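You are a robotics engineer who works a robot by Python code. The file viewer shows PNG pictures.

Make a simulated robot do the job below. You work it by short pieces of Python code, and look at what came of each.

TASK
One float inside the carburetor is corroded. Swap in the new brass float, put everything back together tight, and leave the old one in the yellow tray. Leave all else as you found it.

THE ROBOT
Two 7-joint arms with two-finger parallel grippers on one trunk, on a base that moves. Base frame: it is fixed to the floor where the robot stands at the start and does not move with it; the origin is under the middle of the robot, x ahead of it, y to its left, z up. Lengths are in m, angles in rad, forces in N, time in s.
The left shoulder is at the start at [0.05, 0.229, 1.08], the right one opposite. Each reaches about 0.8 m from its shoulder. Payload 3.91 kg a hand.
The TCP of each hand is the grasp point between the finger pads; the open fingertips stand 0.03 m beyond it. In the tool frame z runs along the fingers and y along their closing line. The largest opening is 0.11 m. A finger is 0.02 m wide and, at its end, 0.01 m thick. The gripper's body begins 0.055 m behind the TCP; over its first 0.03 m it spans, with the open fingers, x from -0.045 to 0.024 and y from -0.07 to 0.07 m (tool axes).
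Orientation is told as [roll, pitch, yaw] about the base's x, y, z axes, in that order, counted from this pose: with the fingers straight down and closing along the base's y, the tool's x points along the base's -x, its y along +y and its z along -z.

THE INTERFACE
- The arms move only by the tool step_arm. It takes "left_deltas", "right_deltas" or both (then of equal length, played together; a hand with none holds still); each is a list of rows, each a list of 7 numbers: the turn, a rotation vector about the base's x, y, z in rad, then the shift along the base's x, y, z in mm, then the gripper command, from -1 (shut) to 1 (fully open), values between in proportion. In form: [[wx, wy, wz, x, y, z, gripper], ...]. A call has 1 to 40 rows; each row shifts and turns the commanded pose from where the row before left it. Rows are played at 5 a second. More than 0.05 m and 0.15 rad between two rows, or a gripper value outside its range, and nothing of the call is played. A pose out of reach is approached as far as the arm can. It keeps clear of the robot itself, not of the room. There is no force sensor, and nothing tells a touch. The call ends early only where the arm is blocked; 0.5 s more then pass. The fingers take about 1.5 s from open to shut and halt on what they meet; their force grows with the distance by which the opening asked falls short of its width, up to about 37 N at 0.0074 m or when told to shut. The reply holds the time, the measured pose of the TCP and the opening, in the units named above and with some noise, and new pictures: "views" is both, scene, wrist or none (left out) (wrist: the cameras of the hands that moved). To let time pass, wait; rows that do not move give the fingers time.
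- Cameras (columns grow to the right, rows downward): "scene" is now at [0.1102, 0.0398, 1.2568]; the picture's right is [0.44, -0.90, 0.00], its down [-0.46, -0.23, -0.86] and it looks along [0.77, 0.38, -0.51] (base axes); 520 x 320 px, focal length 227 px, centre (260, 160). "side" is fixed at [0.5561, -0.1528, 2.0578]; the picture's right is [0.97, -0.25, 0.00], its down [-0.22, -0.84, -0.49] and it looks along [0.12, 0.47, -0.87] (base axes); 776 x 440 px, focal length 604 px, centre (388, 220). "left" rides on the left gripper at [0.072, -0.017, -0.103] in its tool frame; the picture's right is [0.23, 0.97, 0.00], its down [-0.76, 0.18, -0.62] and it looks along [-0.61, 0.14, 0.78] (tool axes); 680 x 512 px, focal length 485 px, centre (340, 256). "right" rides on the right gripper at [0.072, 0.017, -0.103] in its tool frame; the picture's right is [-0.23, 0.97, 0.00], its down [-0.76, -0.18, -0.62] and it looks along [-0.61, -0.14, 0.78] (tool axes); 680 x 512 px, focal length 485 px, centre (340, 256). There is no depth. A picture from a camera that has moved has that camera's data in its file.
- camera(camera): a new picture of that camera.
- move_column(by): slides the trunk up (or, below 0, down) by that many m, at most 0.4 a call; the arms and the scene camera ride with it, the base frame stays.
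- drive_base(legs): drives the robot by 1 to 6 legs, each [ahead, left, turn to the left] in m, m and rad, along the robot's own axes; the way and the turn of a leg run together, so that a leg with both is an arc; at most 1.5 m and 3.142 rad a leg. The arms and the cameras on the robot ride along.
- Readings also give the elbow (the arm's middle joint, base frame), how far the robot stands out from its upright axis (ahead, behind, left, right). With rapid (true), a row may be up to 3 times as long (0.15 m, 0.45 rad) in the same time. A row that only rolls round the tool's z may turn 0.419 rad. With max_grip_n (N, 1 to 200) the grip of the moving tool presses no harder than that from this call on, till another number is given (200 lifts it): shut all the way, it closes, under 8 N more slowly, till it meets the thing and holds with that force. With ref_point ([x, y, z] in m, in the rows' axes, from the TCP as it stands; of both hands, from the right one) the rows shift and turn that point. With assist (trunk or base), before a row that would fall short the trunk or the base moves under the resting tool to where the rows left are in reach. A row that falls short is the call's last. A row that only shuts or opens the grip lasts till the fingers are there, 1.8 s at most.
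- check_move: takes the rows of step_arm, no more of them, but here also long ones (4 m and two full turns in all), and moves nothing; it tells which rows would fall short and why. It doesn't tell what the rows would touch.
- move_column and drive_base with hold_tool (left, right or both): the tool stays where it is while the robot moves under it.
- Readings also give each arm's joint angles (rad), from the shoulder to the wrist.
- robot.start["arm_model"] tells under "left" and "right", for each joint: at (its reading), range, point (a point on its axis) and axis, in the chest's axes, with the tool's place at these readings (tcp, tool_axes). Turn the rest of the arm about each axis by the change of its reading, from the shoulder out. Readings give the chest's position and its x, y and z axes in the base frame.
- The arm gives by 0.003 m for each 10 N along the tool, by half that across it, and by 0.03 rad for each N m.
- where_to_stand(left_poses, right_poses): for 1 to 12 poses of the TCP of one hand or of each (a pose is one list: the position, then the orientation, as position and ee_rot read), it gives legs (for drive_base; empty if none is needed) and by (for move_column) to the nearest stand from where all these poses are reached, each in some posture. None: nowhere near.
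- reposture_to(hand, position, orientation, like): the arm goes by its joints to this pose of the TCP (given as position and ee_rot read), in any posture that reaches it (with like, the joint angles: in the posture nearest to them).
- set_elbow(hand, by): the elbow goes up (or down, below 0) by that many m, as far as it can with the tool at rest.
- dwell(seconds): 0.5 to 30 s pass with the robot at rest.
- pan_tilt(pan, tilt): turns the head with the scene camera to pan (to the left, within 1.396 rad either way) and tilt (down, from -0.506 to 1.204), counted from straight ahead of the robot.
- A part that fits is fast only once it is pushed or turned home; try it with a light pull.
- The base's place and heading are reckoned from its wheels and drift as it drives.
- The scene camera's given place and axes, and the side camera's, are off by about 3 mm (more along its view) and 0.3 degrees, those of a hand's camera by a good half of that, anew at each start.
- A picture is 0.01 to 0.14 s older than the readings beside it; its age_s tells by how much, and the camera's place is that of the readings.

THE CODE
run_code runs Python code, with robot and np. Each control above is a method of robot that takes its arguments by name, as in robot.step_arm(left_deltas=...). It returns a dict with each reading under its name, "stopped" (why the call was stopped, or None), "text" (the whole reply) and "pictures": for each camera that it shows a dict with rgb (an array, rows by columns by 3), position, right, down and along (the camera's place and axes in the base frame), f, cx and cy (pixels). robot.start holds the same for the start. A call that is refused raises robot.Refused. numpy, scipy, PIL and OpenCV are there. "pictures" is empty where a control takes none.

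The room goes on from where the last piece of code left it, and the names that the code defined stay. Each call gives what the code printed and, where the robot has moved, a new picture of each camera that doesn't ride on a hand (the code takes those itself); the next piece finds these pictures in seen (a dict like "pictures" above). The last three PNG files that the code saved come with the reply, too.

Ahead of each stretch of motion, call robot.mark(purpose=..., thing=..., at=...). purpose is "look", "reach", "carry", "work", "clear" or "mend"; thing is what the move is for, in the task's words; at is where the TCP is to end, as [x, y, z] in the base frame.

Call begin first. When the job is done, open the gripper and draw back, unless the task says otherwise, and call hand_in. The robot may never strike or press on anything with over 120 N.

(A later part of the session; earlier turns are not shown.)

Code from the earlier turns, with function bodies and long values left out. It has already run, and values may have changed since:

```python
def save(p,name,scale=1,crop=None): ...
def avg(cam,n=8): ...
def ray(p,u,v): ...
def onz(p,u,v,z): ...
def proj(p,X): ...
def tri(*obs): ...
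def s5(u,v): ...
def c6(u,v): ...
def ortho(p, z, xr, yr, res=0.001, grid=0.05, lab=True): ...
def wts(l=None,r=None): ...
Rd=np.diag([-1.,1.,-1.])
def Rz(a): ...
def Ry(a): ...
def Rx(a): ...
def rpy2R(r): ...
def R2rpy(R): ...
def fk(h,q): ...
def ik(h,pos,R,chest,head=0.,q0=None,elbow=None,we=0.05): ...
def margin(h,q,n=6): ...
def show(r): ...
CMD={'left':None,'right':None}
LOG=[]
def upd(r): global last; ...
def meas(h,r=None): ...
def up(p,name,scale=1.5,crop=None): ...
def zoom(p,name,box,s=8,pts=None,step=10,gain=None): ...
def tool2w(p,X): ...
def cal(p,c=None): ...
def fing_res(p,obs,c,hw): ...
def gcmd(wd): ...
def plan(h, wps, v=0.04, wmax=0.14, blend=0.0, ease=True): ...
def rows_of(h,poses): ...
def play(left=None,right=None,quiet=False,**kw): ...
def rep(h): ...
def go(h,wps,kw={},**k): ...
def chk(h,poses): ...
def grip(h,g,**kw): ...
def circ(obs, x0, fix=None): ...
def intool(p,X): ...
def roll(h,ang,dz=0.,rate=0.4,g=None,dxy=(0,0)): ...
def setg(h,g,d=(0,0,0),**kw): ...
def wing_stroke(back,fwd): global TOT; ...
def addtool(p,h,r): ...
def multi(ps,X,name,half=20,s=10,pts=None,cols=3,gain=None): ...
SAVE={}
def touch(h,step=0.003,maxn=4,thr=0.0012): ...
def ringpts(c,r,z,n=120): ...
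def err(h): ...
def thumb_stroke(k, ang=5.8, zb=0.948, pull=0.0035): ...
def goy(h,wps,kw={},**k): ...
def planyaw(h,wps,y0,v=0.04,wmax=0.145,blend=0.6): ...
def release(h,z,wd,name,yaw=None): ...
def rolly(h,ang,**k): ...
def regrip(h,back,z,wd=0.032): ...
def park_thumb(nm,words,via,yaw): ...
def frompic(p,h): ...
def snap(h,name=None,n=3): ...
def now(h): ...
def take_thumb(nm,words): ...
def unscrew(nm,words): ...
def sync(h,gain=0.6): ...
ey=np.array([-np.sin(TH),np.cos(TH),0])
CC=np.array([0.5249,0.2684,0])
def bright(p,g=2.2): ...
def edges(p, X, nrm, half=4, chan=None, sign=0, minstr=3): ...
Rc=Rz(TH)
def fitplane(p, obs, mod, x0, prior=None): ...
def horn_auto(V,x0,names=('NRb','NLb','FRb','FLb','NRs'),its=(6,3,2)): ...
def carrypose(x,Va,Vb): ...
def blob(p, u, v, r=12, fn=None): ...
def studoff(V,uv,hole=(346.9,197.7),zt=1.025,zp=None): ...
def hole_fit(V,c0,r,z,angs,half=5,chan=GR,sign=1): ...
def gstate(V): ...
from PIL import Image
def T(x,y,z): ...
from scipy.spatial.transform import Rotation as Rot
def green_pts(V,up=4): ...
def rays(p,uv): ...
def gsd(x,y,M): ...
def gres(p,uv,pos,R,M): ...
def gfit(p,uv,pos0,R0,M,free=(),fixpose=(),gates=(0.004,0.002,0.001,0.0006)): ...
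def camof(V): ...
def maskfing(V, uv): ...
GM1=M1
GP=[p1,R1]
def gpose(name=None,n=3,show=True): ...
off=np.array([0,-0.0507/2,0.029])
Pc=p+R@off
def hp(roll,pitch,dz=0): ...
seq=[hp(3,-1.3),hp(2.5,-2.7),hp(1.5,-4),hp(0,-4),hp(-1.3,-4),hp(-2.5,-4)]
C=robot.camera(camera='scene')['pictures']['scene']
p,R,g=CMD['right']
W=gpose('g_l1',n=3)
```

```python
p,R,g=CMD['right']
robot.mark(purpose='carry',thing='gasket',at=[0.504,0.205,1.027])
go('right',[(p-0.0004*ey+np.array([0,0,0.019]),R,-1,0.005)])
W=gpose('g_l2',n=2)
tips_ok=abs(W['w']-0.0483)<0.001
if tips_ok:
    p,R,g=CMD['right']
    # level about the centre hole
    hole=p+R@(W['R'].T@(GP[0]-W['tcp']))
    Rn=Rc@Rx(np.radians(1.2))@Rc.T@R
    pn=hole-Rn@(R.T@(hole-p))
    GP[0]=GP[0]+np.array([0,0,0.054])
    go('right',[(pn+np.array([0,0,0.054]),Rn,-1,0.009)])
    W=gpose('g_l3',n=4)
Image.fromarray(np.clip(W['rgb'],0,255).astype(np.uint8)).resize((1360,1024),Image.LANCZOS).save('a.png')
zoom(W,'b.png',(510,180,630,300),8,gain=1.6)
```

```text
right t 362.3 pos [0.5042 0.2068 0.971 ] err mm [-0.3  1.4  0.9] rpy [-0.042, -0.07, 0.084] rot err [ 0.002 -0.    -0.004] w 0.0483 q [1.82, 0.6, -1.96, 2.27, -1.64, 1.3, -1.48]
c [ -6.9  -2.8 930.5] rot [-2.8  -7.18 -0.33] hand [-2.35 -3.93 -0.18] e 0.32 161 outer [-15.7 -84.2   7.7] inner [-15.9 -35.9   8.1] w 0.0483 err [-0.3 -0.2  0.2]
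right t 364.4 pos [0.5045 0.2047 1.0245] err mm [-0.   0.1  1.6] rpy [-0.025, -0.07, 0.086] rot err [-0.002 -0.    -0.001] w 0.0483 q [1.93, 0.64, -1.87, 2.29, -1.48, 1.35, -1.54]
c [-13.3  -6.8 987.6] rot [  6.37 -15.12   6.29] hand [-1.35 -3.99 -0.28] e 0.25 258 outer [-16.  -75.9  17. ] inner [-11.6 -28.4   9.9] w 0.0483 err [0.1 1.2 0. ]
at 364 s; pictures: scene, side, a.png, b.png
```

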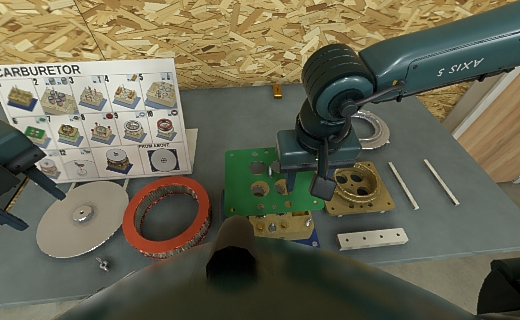

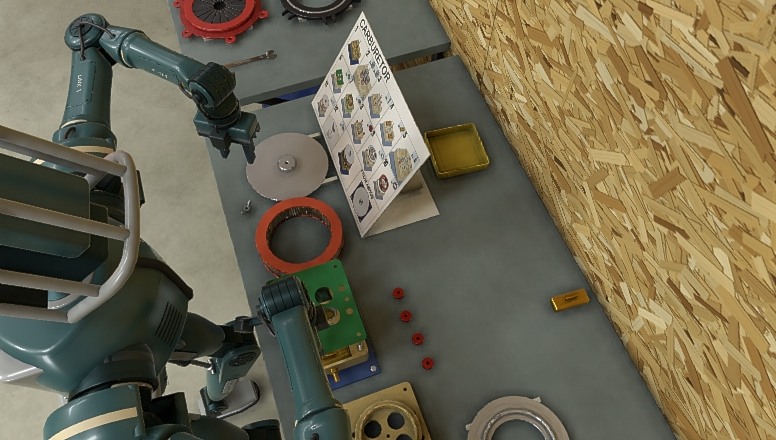

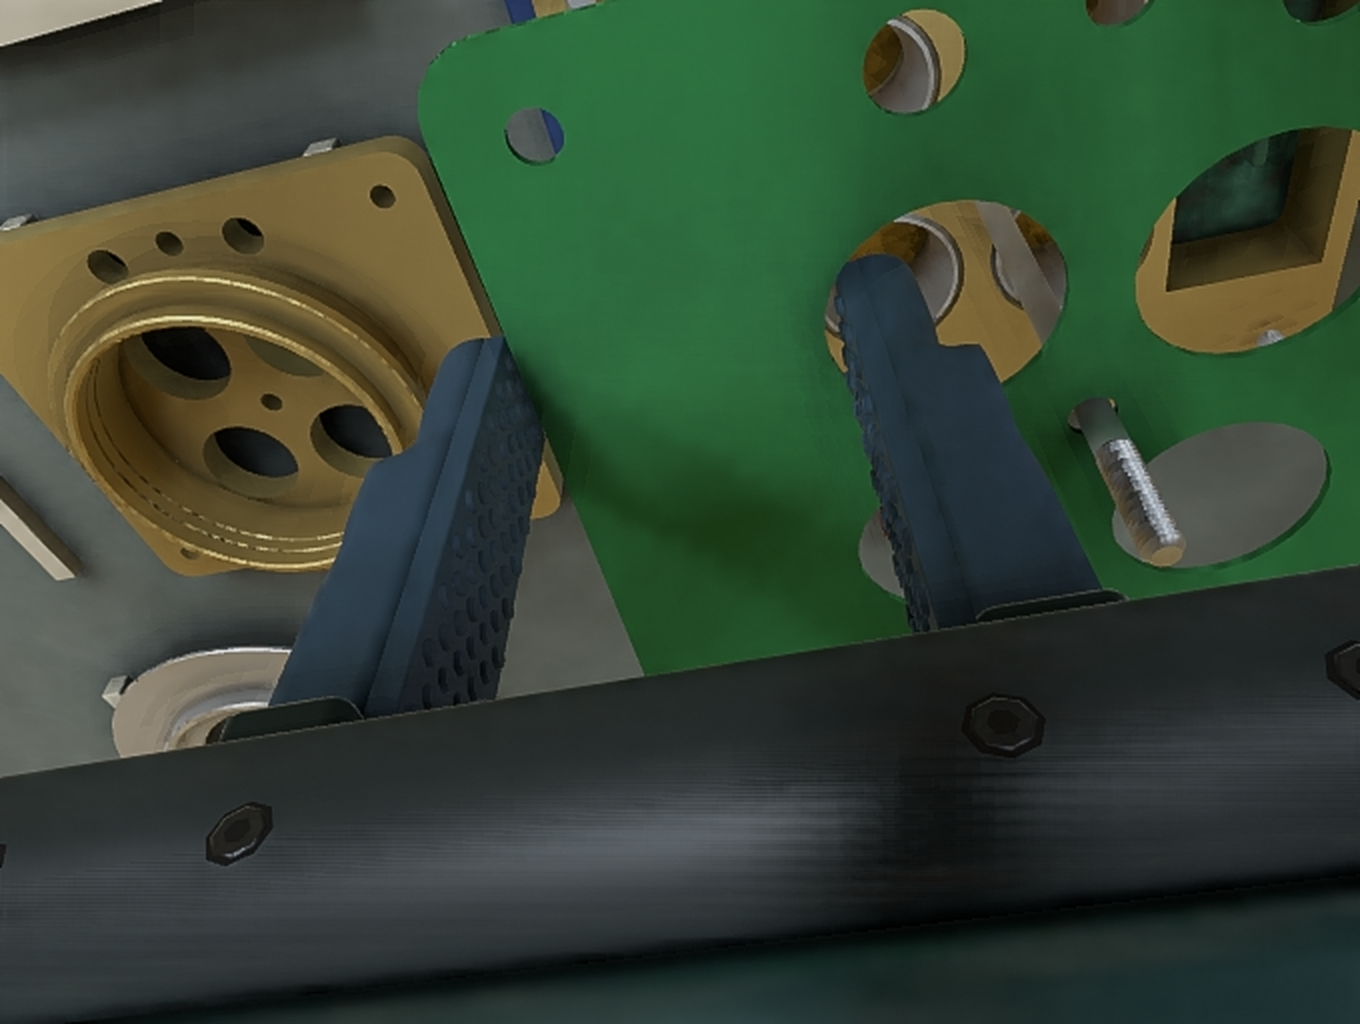

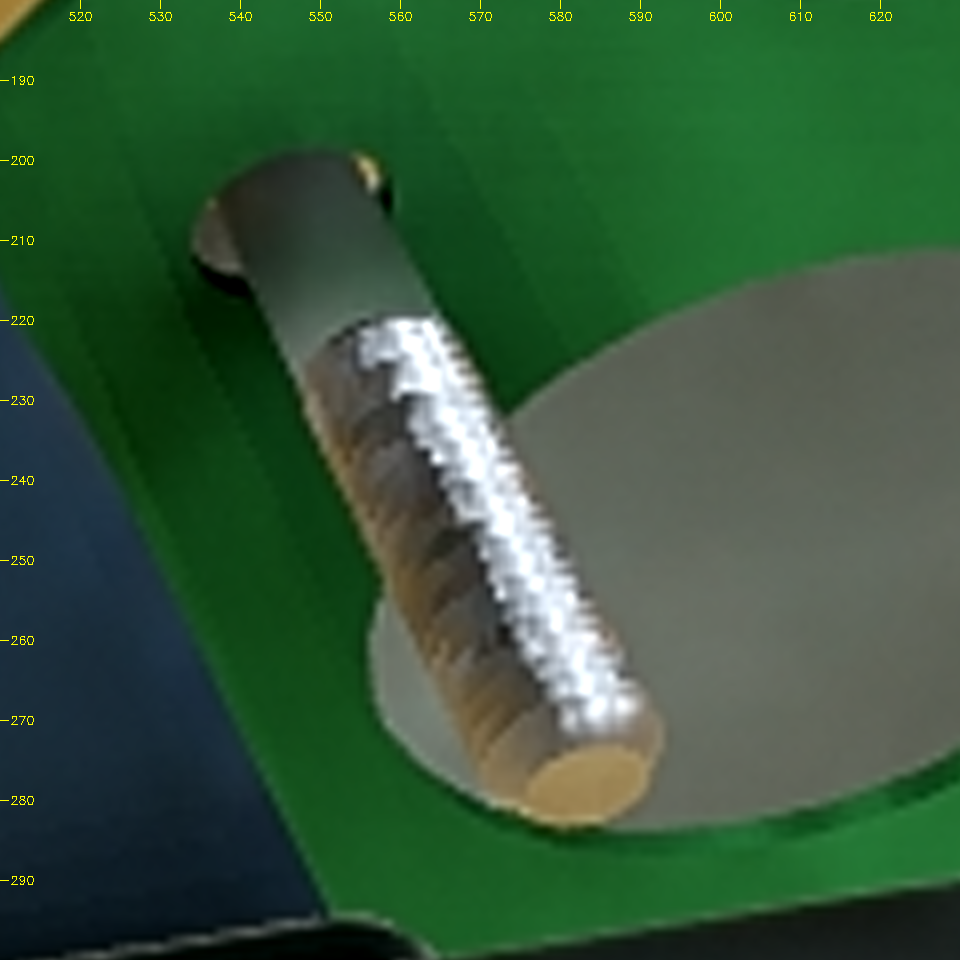

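```python
Wl=[x for x in LOG if x['name']=='g_l1'][-1] if isinstance(LOG,list) else LOG['g_l1']
c=cal(Wl); p1,R1,_,k,e=gfit(c,maskfing(Wl,green_pts(Wl)),CC+Rc@np.array([-0.0006,-0.0009,0.9208]),Rc@Rx(np.radians(-1.26)),GM1)
GT=[Wl['R'].T@(p1-Wl['tcp']),Wl['R'].T@R1]
def gpose(name=None,n=3,show=True,W=None):
    if W is None: W=snap('right',name,n)
    c=cal(W); uv=maskfing(W,green_pts(W))
    p1,R1,_,k,e=gfit(c,uv,W['tcp']+W['R']@GT[0],W['R']@GT[1],GM1,gates=(0.004,0.002,0.001,0.0006))
    GP[:]=[p1,R1]
    if k.sum()>450: GT[:]=[W['R'].T@(p1-W['tcp']),W['R'].T@R1]
    rv=Rot.from_matrix(Rc.T@R1).as_rotvec()
    tips=[R1.T@(W['tcp']+W['R']@np.array([0,sy*W['w']/2,0.0311])-p1) for sy in(-1,1)]
    hv=Rot.from_matrix(Rc.T@W['R']@Rd.T).as_rotvec()
    if show: print('c',np.round(Rc.T@(p1-CC)*1e3,1),'rot',np.round(np.degrees(rv),2),'hand',np.round(np.degrees(hv),2),'e',round(e,2),k.sum(),'outer',np.round(tips[0]*1e3,1),'inner',np.round(tips[1]*1e3,1),'w',W['w'],'err',np.round((W['tcp']-CMD['right'][0])*1e3,1))
    return W
W=gpose(W=W)
c=cal(W)
for z in (1.024,1.025,1.026):
    X=onz(c,(583.3,278.2),z); print(z,X,'stud - hole (carb axes) mm',Rc.T@(X-GP[0])*1e3)
# predicted projections
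print('hole centre px',proj(c,GP[0]))
for a in (0,1,2,3): print(proj(c,GP[0]+GP[1]@np.array([0.004*np.cos(a*np.pi/2),0.004*np.sin(a*np.pi/2),0])))
S=avg('side',4); C=avg('scene',6)
zoom(C,'b.png',(245,150,295,200),20)
```

```text
c [  1.1  -0.5 994.4] rot [ 0.07  0.04 -0.3 ] hand [-1.35 -3.99 -0.28] e 0.16 762 outer [-24.3 -85.1  -1.9] inner [-24.3 -36.8  -3. ] w 0.0483 err [0.1 1.2 0. ]
Traceback (most recent call last):
  File "code109", line 18, in <module>
    X=onz(c,(583.3,278.2),z); print(z,X,'stud - hole (carb axes) mm',Rc.T@(X-GP[0])*1e3)
TypeError: onz() missing 1 required positional argument: 'z'
at 364 s; pictures: none, as the robot has not moved
```

```python
for z in (1.024,1.025,1.026):
    X=onz(c,583.3,278.2,z); print(z,X,'stud - hole (carb axes) mm',Rc.T@(X-GP[0])*1e3)
print('hole centre px',proj(c,GP[0]))
for a in (0,1,2,3): print(proj(c,GP[0]+GP[1]@np.array([0.004*np.cos(a*np.pi/2),0.004*np.sin(a*np.pi/2),0])))
S=avg('side',4); C=avg('scene',6)
zoom(C,'b.png',(245,150,295,200),20)
# z of gasket from earlier readings
for W_ in LOG[-16:]: print(W_['name'],W_['tcp'])
```

```text
1.024 [0.5273 0.2692 1.024 ] stud - hole (carb axes) mm [ 1.4194  1.0483 29.6085]
1.025 [0.5262 0.2687 1.025 ] stud - hole (carb axes) mm [ 0.2778  0.5985 30.6085]
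1.026 [0.5252 0.2681 1.026 ] stud - hole (carb axes) mm [-0.8638  0.1488 31.6085]
hole centre px [546.3165 208.5256]
[545.6293 218.2839]
[559.6224 206.2844]
[547.0279 198.4234]
[533.1216 210.748 ]
g_up2 [0.5066 0.2047 0.9327]
g_up3 [0.5066 0.2047 0.9327]
g_up4 [0.5066 0.2047 0.9327]
g_up0 [0.5066 0.2047 0.9327]
g_up1 [0.5066 0.2047 0.9327]
g_up2 [0.5045 0.2037 0.9345]
g_up7 [0.5069 0.1987 0.9406]
g_push [0.5055 0.1996 0.9417]
g_o1 [0.5063 0.2033 0.9436]
g_o2 [0.5063 0.2058 0.9413]
g_rot [0.5039 0.2082 0.939 ]
g_c2 [0.5019 0.208  0.9403]
g_c3 [0.5018 0.2071 0.9387]
g_l1 [0.503  0.2057 0.9507]
g_l2 [0.5041 0.2053 0.9703]
g_l3 [0.5046 0.2058 1.0229]
at 364 s; pictures: b.png
```

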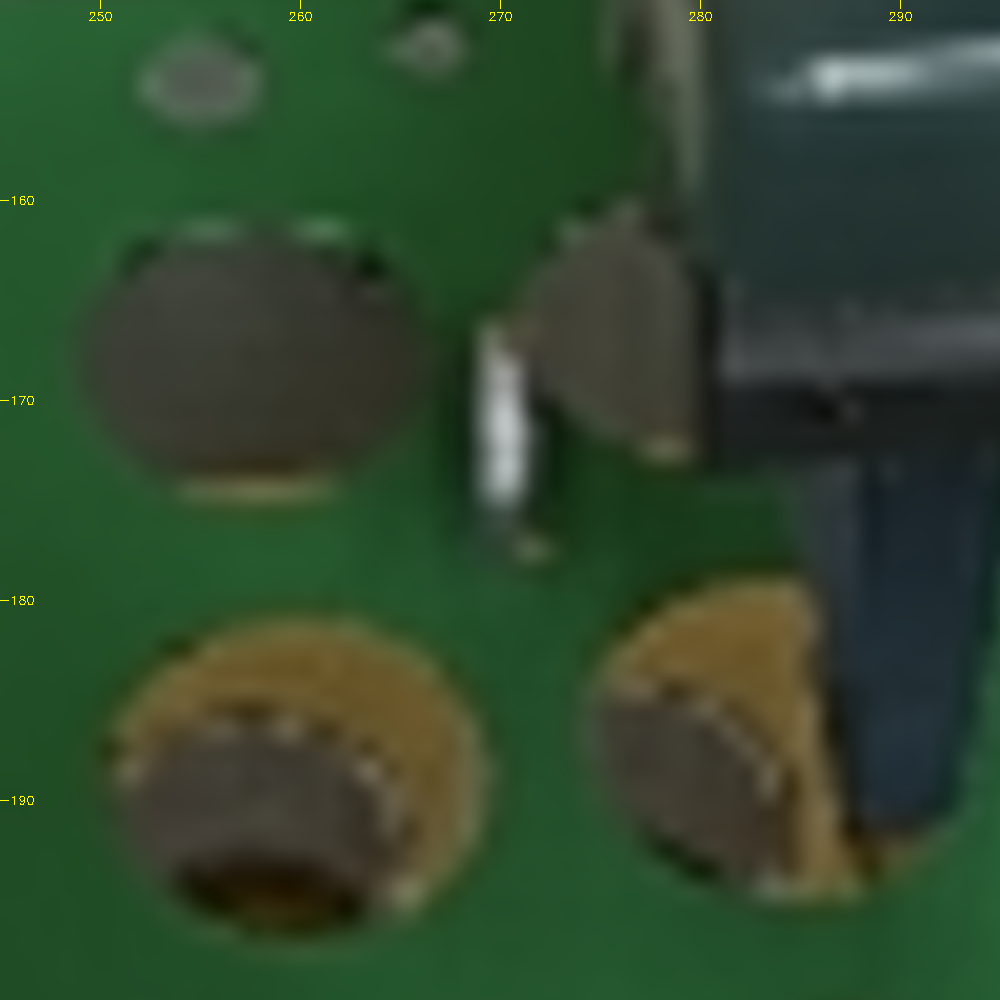

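```python
def studtop_px(W,guess):
    pass
p,R,g=CMD['right']
go('right',[(p+0.0004*ey+np.array([0,0,0.0055]),R,-1,0.003)],kw=dict(quiet=True))
W=gpose('g_s0',n=2)
ok=True
for i in range(4):
    play(right=setg('right',-1,d=(0,0,0.002)),quiet=True)
    W=gpose('g_s%d'%(i+1),n=2)
    tip=GP[1].T@(W['tcp']+W['R']@np.array([0,W['w']/2,0.0311])-GP[0])
    if tip[2]>-0.0025 or (W['tcp']-CMD['right'][0])[2]<-0.0015:
        ok=False;break
print(ok)
zoom(W,'b.png',(510,180,630,300),8,gain=1.6)
```

```text
c [ -0.4   0.3 999.5] rot [-0.11  0.14 -0.23] hand [-1.54 -3.9  -0.22] e 0.15 753 outer [-24.4 -85.1  -1.8] inner [-24.3 -36.8  -3. ] w 0.0483 err [-1.3  1.5 -0.1]
c [  -0.2    0.1 1001.5] rot [ 0.19  0.09 -0.38] hand [-1.22 -3.97 -0.37] e 0.16 762 outer [-24.3 -85.1  -1.9] inner [-24.3 -36.8  -3.1] w 0.0483 err [-1.3  1.2 -0.5]
c [   0.5    0.6 1002.3] rot [ 0.12  0.13 -0.43] hand [-1.28 -3.89 -0.39] e 0.15 764 outer [-24.3 -85.2  -1.9] inner [-24.3 -36.9  -3. ] w 0.0483 err [-0.7  1.7 -1.5]
False
at 366 s; pictures: scene, side, b.png
```

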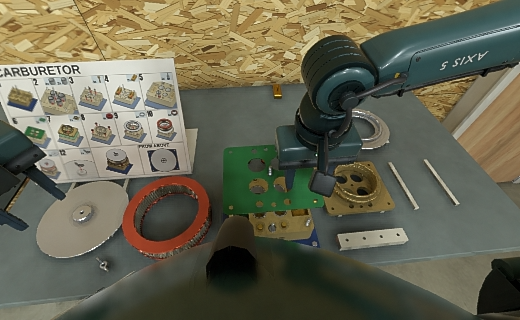

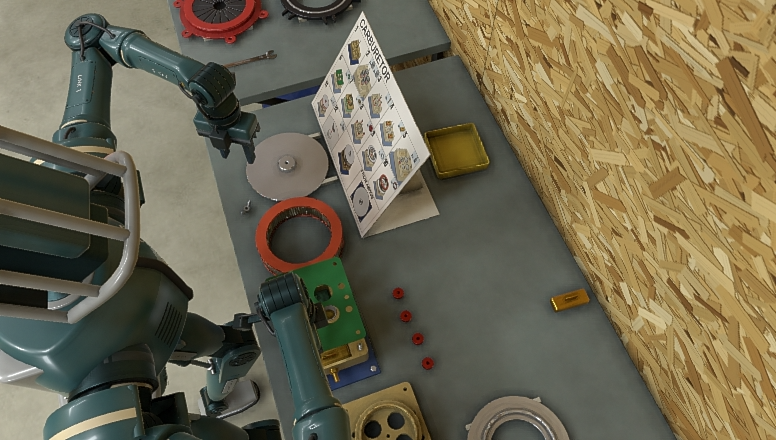

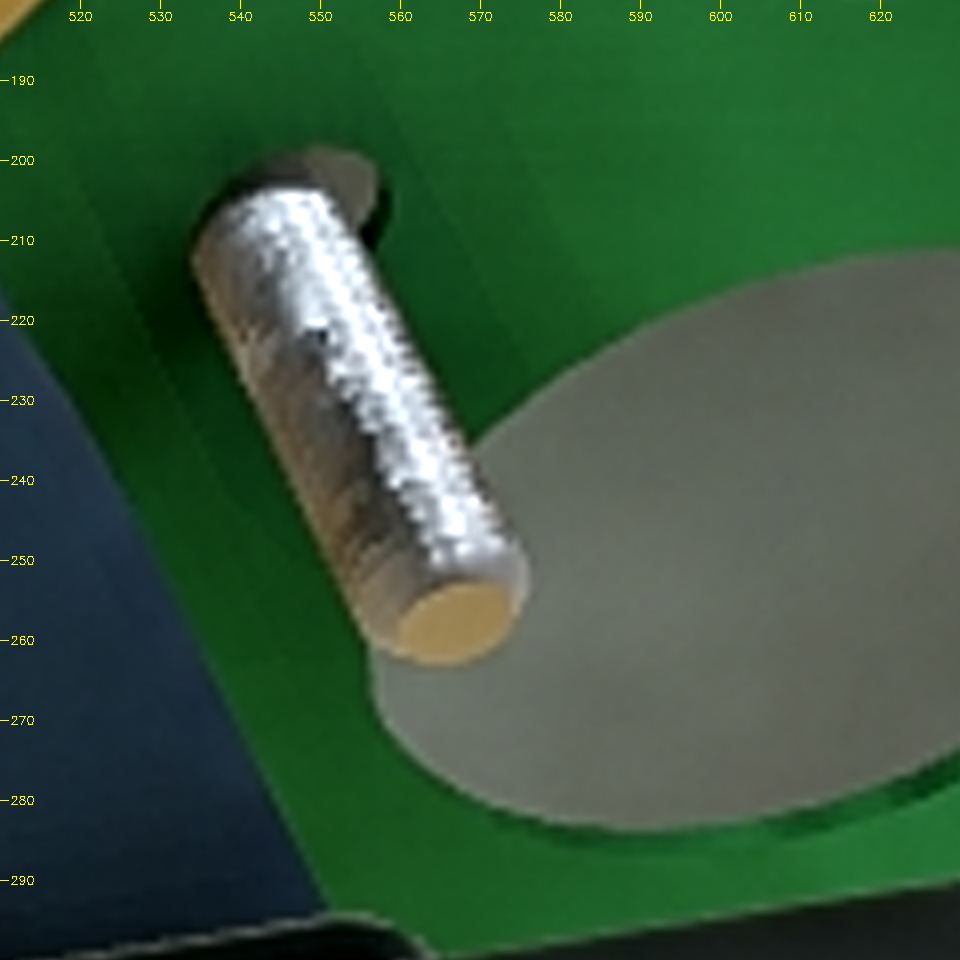

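```python
d=Rc@np.array([0.0004,-0.0011,0])
play(right=setg('right',-1,d=tuple(d)),quiet=True)
W=gpose('g_s5',n=2)
zoom(W,'b.png',(510,180,630,300),8,gain=1.6)
```

```text
c [   0.3    0.3 1004.2] rot [ 0.26 -0.03 -0.25] hand [-1.15 -4.08 -0.23] e 0.15 767 outer [-24.4 -85.1  -1.8] inner [-24.3 -36.9  -3. ] w 0.0483 err [-1.2  2.4  0.2]
at 367 s; pictures: scene, side, b.png
```

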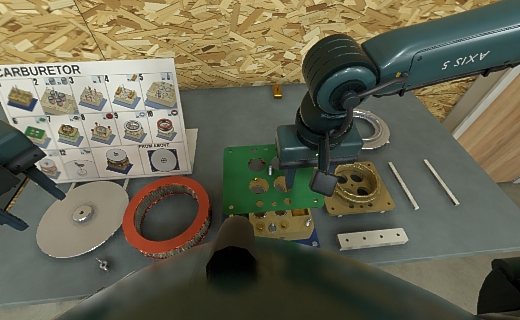

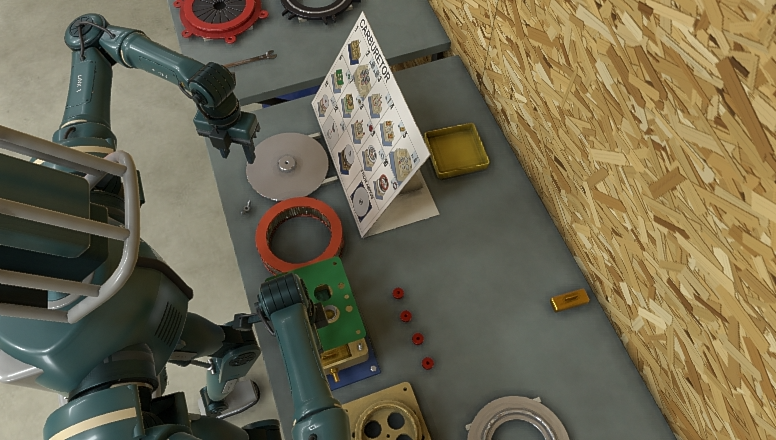

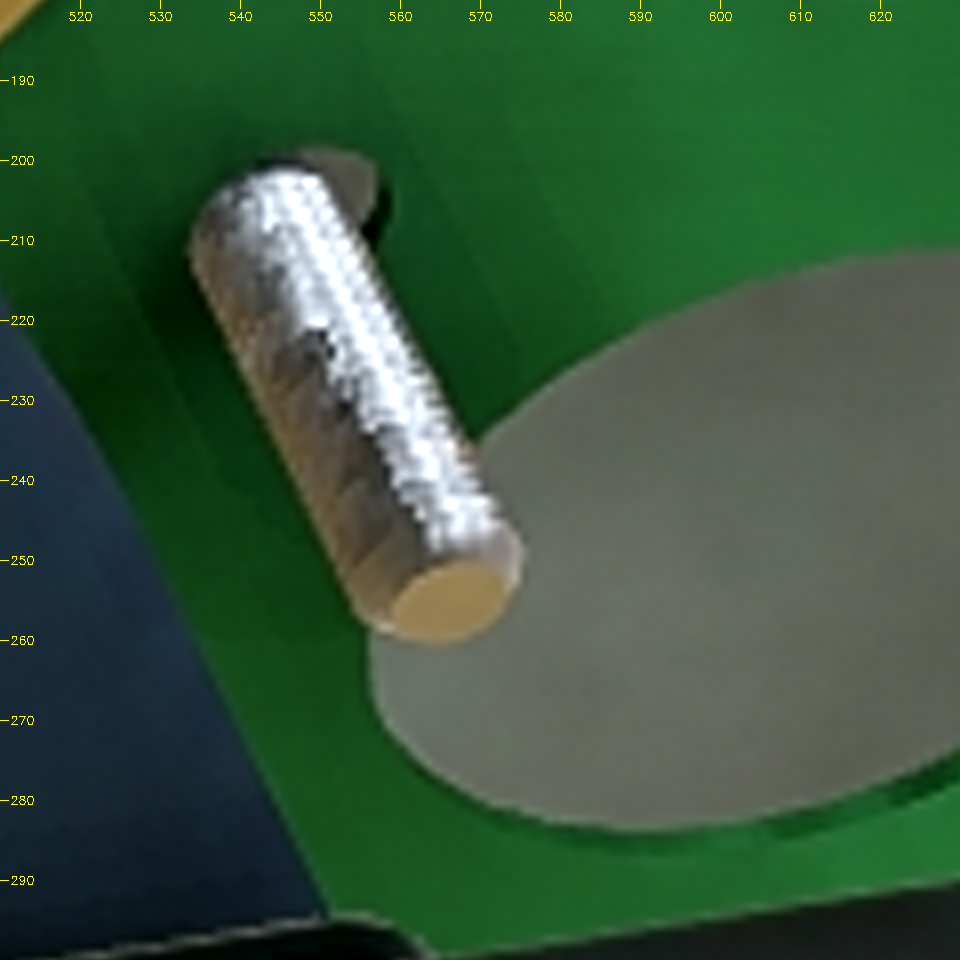

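```python
play(right=setg('right',-1,d=(0.0002,-0.0008,0.001)),quiet=True)
W=gpose('g_s6',n=2)
play(right=setg('right',-1,d=(0,0,0.002)),quiet=True)
W=gpose('g_s7',n=2)
zoom(W,'b.png',(510,180,630,300),8,gain=1.6)
```

```text
c [   0.2   -0.6 1006.3] rot [ 0.25  0.06 -0.25] hand [-1.12 -3.96 -0.22] e 0.16 768 outer [-24.3 -85.2  -1.9] inner [-24.3 -36.9  -3. ] w 0.0483 err [-1.4  2.2  1.3]
c [   1.    -1.1 1005.9] rot [ 0.31  0.05 -0.36] hand [-1.05 -3.95 -0.31] e 0.17 793 outer [-24.3 -85.2  -1.9] inner [-24.3 -36.9  -3. ] w 0.0483 err [-0.6  1.8 -1.2]
at 368 s; pictures: scene, side, b.png
```

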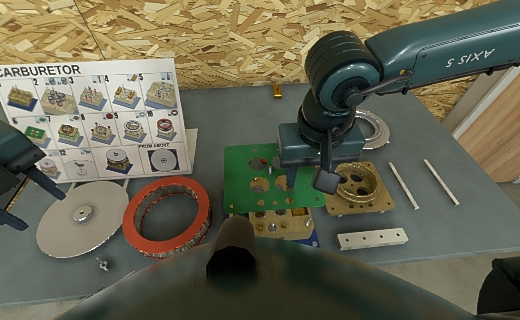

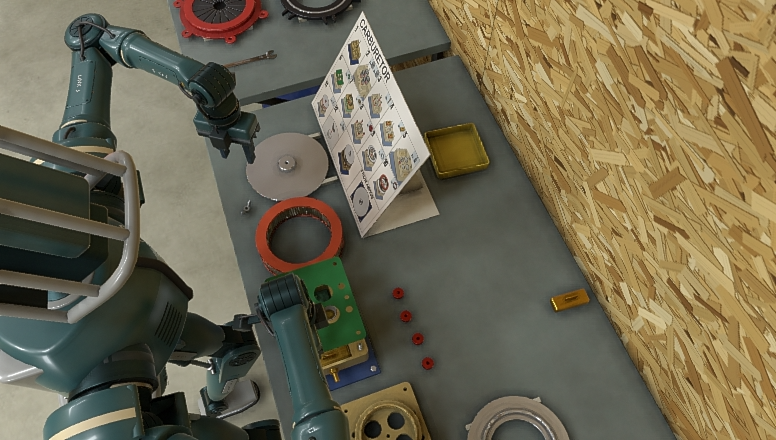

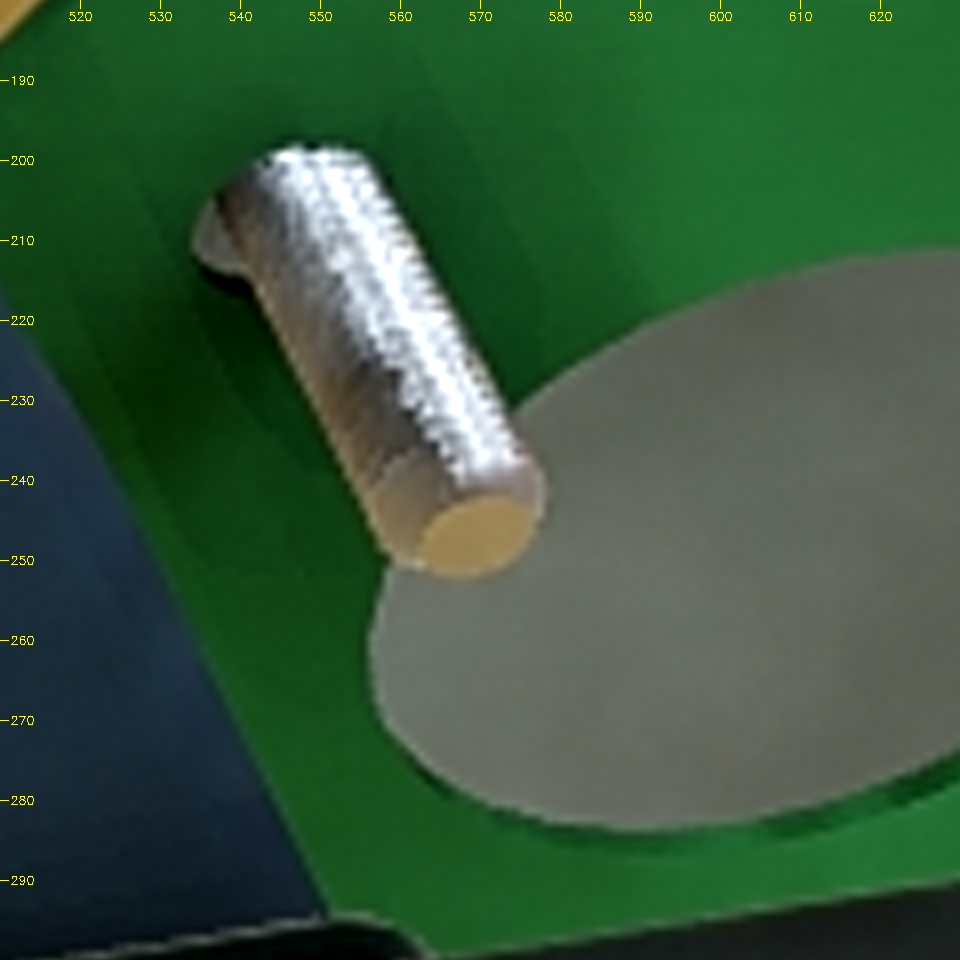

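```python
p,R,g=CMD['right']
SAVE['gasket_off']=dict(p=p.copy(),R=R.copy(),GT=[GT[0].copy(),GT[1].copy()],c=GP[0].copy())
cB=np.array([0.621,-0.162,0.8305])
pB=cB-R@GT[0]
print(pB)
robot.mark(purpose='carry',thing='gasket',at=[float(x) for x in pB])
go('right',[(p+np.array([0,0.0003,0.026]),R,-1,0.007)],kw=dict(quiet=True))
W=gpose('g_clear',n=2)
if GP[0][2]>1.028:
    p=CMD['right'][0]
    go('right',[(p+np.array([0,0,0.012]),R,-1,0.012),(p+np.array([0.03,-0.14,0.014]),R,-1,0.03),(pB+np.array([0,0.02,0.09]),R,-1,0.03),(pB+np.array([0,0,0.022]),R,-1,0.018)],blend=1.0)
    W=gpose('g_hoverB',n=3)
    Image.fromarray(np.clip(W['rgb'],0,255).astype(np.uint8)).resize((1360,1024),Image.LANCZOS).save('a.png')
```

```text
[ 0.5997 -0.2244  0.859 ]
c [   0.3   -1.5 1032.2] rot [ 0.24 -0.18 -0.22] hand [-1.09 -4.   -0.18] e 0.13 853 outer [-24.4 -85.2  -1.6] inner [-24.4 -36.9  -2.8] w 0.0483 err [-1.3  0.9 -0.7]
!! clock: 376.4
left_position: [0.4409, 0.6208, 1.0572]
left_ee_rot: [-0.001, -0.001, -2.083]
left_width: 0.0459
left_joint angles: [1.499, 1.457, -1.306, 2.381, -1.433, 1.712, 1.906]
left_elbow: [0.2282, 0.8282, 1.2008]
right_position: [0.5985, -0.2094, 0.9185]
right_ee_rot: [-0.026, -0.067, 0.077]
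right_width: 0.0479
right_joint angles: [1.794, 1.517, -2.103, 1.627, -1.613, 1.197, -3.011]
right_elbow: [0.3025, -0.2403, 1.2014]
right hand out of reach, approached as far as the arm can: row 20 (row 20: joint 3, 7 at its end (1 is at the shoulder); short by 0.02 m and 0.017 rad)
right joints allow a turn about the tool's z of: [5.934, 0.0]
trunk travel left (down, up): [-0.423, 0.08]
robot x, y, heading: [0.1696, 0.2874, 0.082]
stands out: [0.425, 0.295, 0.598, 0.589]
chest position: [0.1705, 0.2889, 1.2011]
chest axes: [[0.9964, 0.0851, -0.0001], [-0.0851, 0.9964, 0.0], [0.0001, 0.0, 1.0]]
head pan, tilt: [-0.099, 0.878]
Traceback (most recent call last):
  File "code114", line 11, in <module>
    go('right',[(p+np.array([0,0,0.012]),R,-1,0.012),(p+np.array([0.03,-0.14,0.014]),R,-1,0.03),(pB+np.array([0,0.02,0.09]),R,-1,0.03),(pB+np.array([0,0,0.022]),R,-1,0.018)],blend=1.0)
    ~~^^^^^^^^^^^^^^^^^^^^^^^^^^^^^^^^^^^^^^^^^^^^^^^^^^^^^^^^^^^^^^^^^^^^^^^^^^^^^^^^^^^^^^^^^^^^^^^^^^^^^^^^^^^^^^^^^^^^^^^^^^^^^^^^^^^^^^^^^^^^^^^^^^^^^^^^^^^^^^^^^^^^^^^^^^^^^^^^^^
  File "code13", line 65, in go
    def go(h,wps,kw={},**k): return play(**{h:plan(h,wps,**k)},**kw)
                                    ~~~~^^^^^^^^^^^^^^^^^^^^^^^^^^^^
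  File "code13", line 58, in play
    print('!!',r['text']);raise RuntimeError('stopped')
                          ^^^^^^^^^^^^^^^^^^^^^^^^^^^^^
RuntimeError: stopped
at 376 s; pictures: scene, side
```

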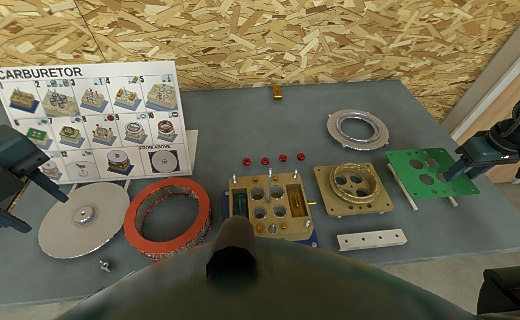

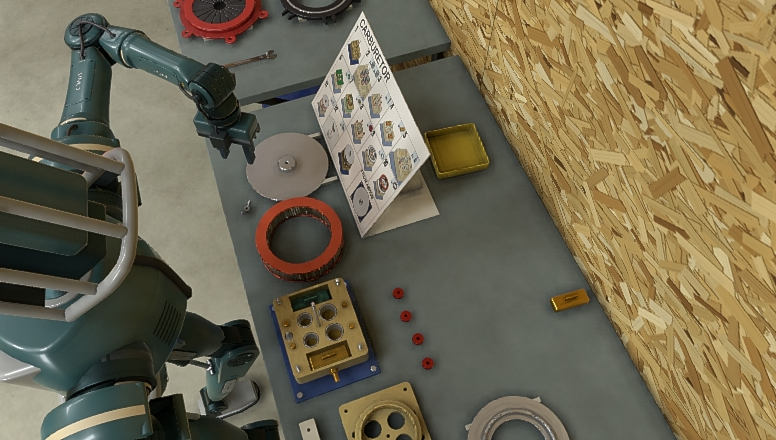

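```python
print(CMD['right'])
W=gpose('g_stop',n=3)
Image.fromarray(np.clip(W['rgb'],0,255).astype(np.uint8)).resize((1360,1024),Image.LANCZOS).save('a.png')
S=avg('side',6); C=avg('scene',6)
zoom(S,'b.png',(265,270,385,400),8)
zoom(C,'c.png',(215,160,325,255),10)
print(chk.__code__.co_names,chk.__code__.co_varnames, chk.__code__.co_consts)
print(robot.start['arm_model']['right'])
```

```text
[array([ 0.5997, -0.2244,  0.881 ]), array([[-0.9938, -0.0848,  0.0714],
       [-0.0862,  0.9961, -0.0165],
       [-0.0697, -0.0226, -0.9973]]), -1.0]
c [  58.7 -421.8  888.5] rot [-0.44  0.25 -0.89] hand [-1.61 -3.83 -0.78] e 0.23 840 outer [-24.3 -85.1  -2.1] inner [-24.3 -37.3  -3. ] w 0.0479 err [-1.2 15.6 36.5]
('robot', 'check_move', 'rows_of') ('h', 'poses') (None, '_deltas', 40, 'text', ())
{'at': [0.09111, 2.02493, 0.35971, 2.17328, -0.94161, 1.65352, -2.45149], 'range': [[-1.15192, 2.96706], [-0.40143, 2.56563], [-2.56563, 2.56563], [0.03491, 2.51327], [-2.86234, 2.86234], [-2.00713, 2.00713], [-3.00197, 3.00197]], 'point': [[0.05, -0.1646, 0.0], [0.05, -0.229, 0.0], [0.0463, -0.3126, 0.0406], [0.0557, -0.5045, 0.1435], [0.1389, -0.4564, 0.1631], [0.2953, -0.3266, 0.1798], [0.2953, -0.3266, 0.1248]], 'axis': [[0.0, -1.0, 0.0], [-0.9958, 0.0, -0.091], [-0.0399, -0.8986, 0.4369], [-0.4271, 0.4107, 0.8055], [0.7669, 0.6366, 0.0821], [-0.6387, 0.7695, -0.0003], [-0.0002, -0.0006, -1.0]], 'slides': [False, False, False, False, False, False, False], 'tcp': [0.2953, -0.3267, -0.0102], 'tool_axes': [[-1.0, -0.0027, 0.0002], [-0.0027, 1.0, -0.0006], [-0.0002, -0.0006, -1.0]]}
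at 376 s; pictures: a.png, b.png, c.png
```

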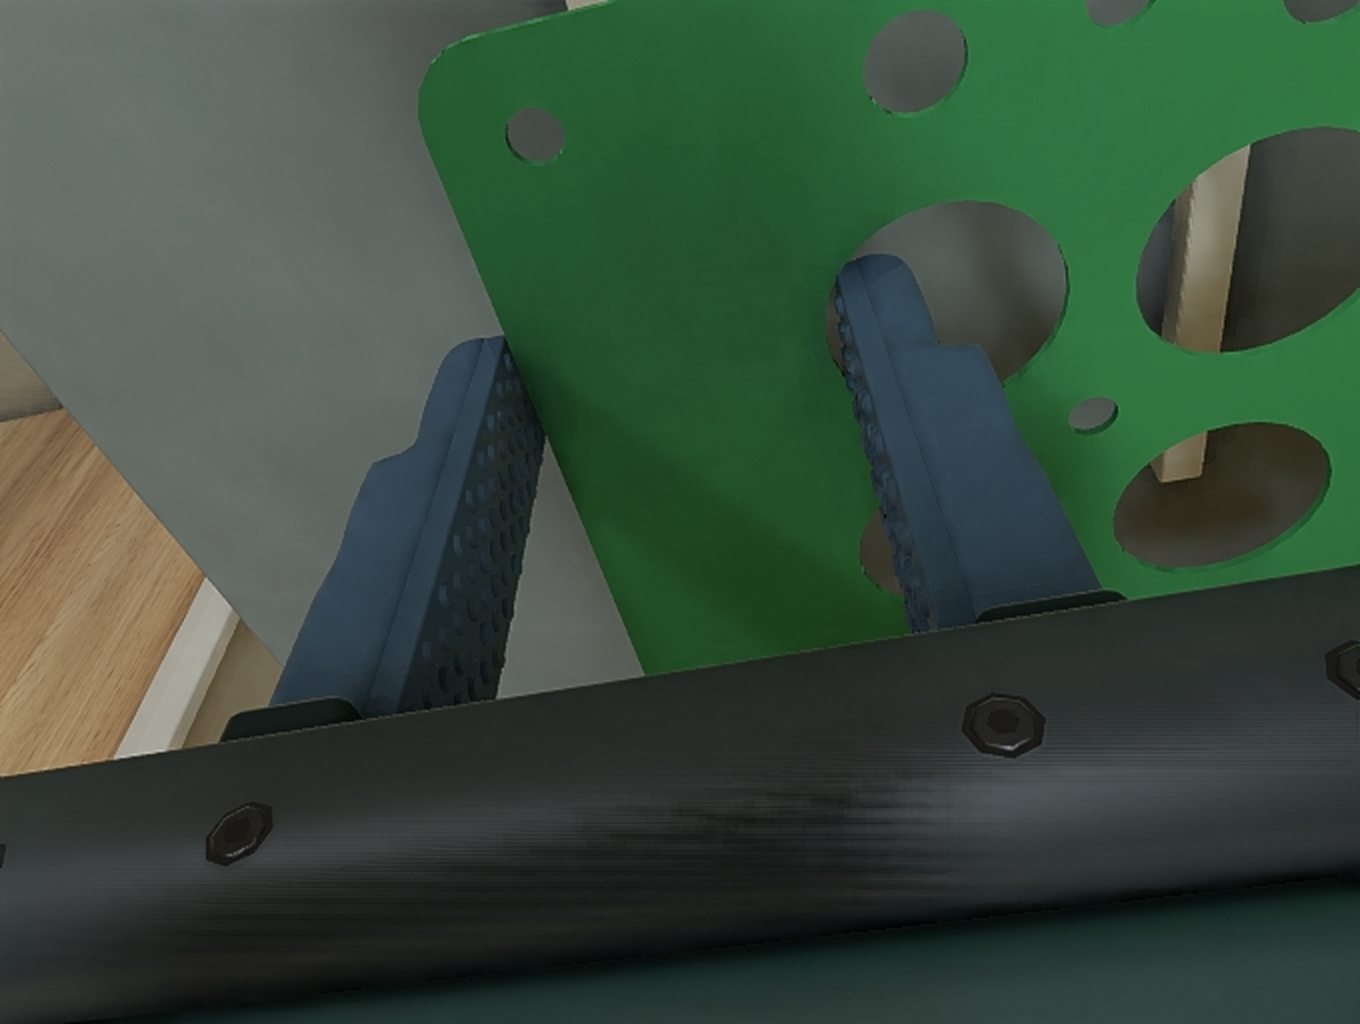

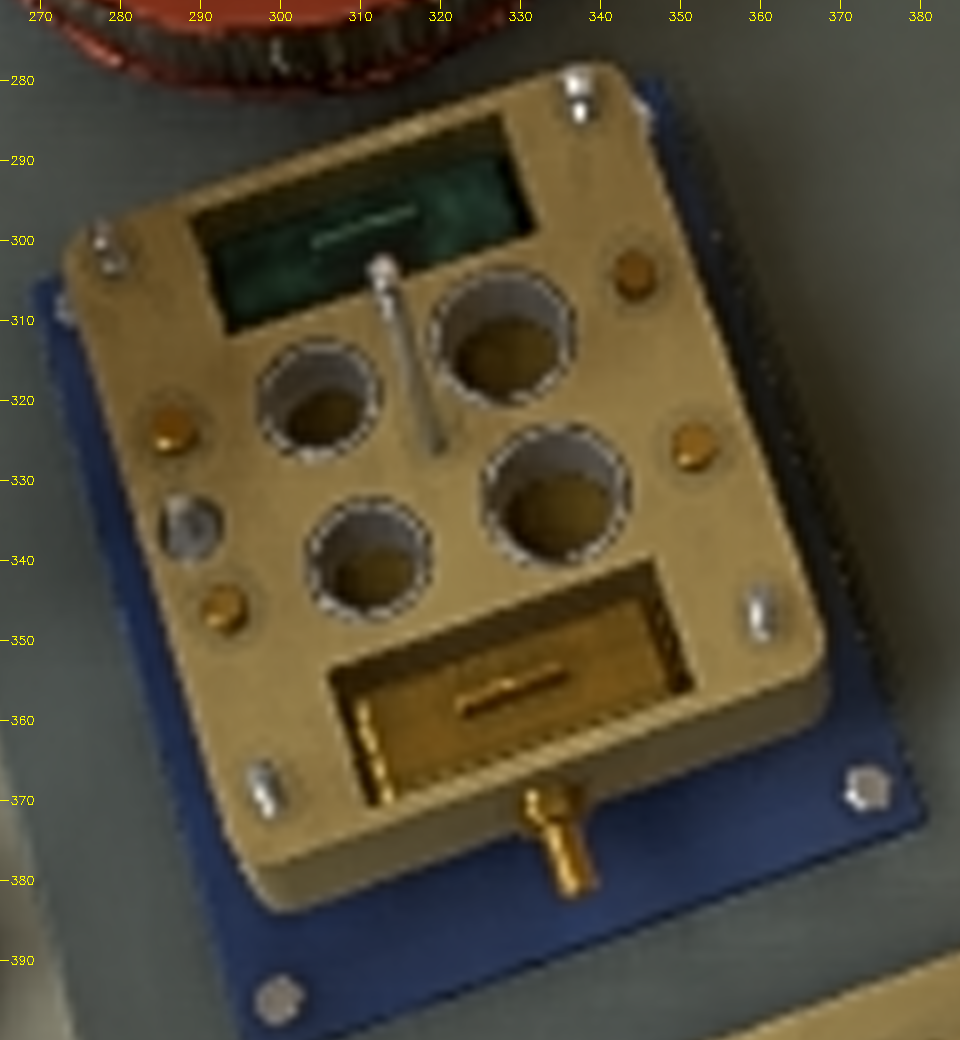

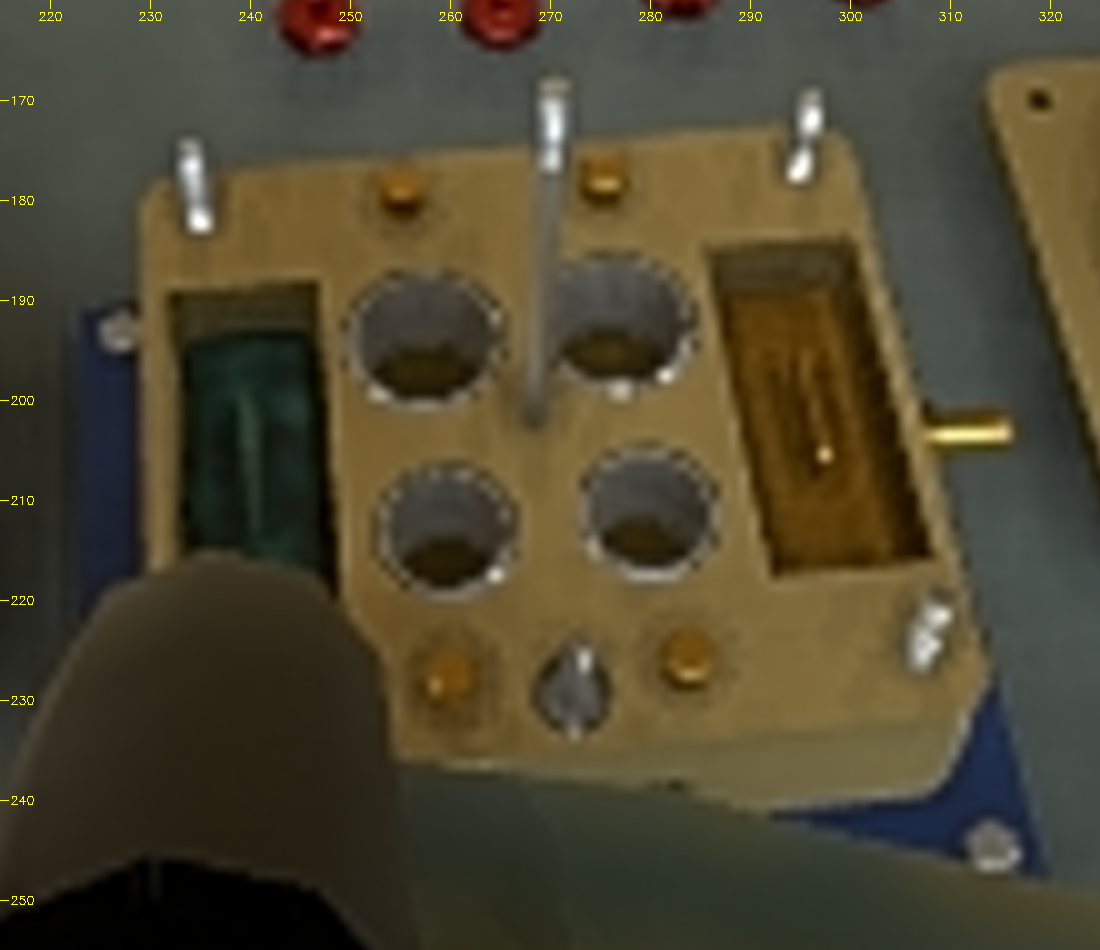

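```python
Rlev=SAVE['gasket_off']['R']
m=now('right')
pm=(m[0]+W['tcp']+np.array([0.5985,-0.2094,0.9185]))/3
CMD['right']=[pm,W['R'].copy(),-1]
c=cal(W)
print('rail left end',onz(c,1182/2,470/2,0.829), onz(c,1225/2,160/2,0.829),'right rail',onz(c,590/2,3/2,0.829))
for dy in (-0.15,-0.25,-0.35):
    Rn=Rz(dy)@Rlev
    pB=cB-Rn@GT[0]
    seq=plan('right',[(pB+np.array([0,0,0.025]),Rn,-1,0.012),(pB,Rn,-1,0.008)])
    print(dy,pB,chk('right',seq)[:600])
```

```text
rail left end [ 0.689  -0.0998  0.829 ] [ 0.61   -0.1065  0.829 ] right rail [ 0.5649 -0.2204  0.829 ]
-0.15 [ 0.5906 -0.2206  0.8592] every row is in reach
-0.25 [ 0.5849 -0.2173  0.8592] every row is in reach
-0.35 [ 0.5796 -0.2134  0.8592] every row is in reach
at 376 s; pictures: scene, side
```

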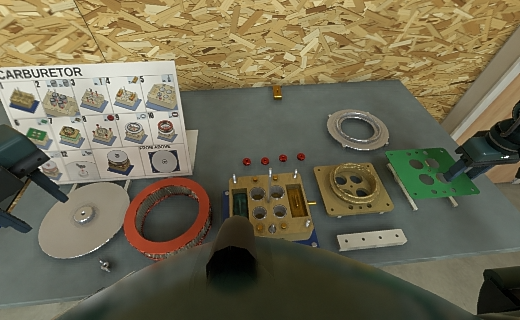

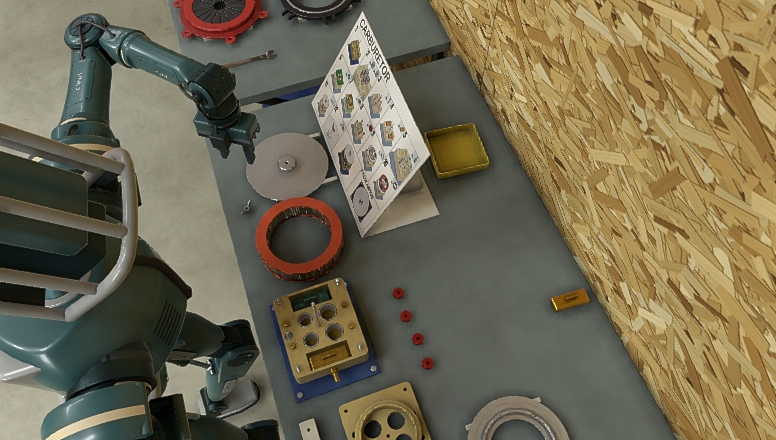

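```python
Rn=Rz(-0.3)@Rlev; cB=np.array([0.619,-0.162,0.8305]); pB=cB-Rn@GT[0]
robot.mark(purpose='carry',thing='gasket',at=[float(x) for x in pB])
go('right',[(pB+np.array([0,0,0.022]),Rn,-1,0.012),(pB+np.array([0,0,0.004]),Rn,-1,0.007)],blend=0.6)
W=gpose('g_B1',n=3)
print(GP[0])
Image.fromarray(np.clip(W['rgb'],0,255).astype(np.uint8)).resize((1360,1024),Image.LANCZOS).save('a.png')
```

```text
right t 378.5 pos [ 0.5796 -0.2152  0.8662] err mm [-0.6  0.2  3. ] rpy [-0.024, -0.072, -0.213] rot err [-0.002 -0.002  0.   ] w 0.0479 q [1.67, 1.5, -2.16, 1.61, -1.64, 1.03, -2.7]
c [  56.6 -436.5  836.8] rot [ -0.14   0.37 -17.47] hand [ -1.92  -3.84 -17.28] e 0.26 761 outer [-24.2 -85.1  -2.2] inner [-24.3 -37.2  -3.2] w 0.0479 err [0.6 0.6 2.4]
[ 0.6197 -0.1615  0.8368]
at 378 s; pictures: scene, side, a.png
```

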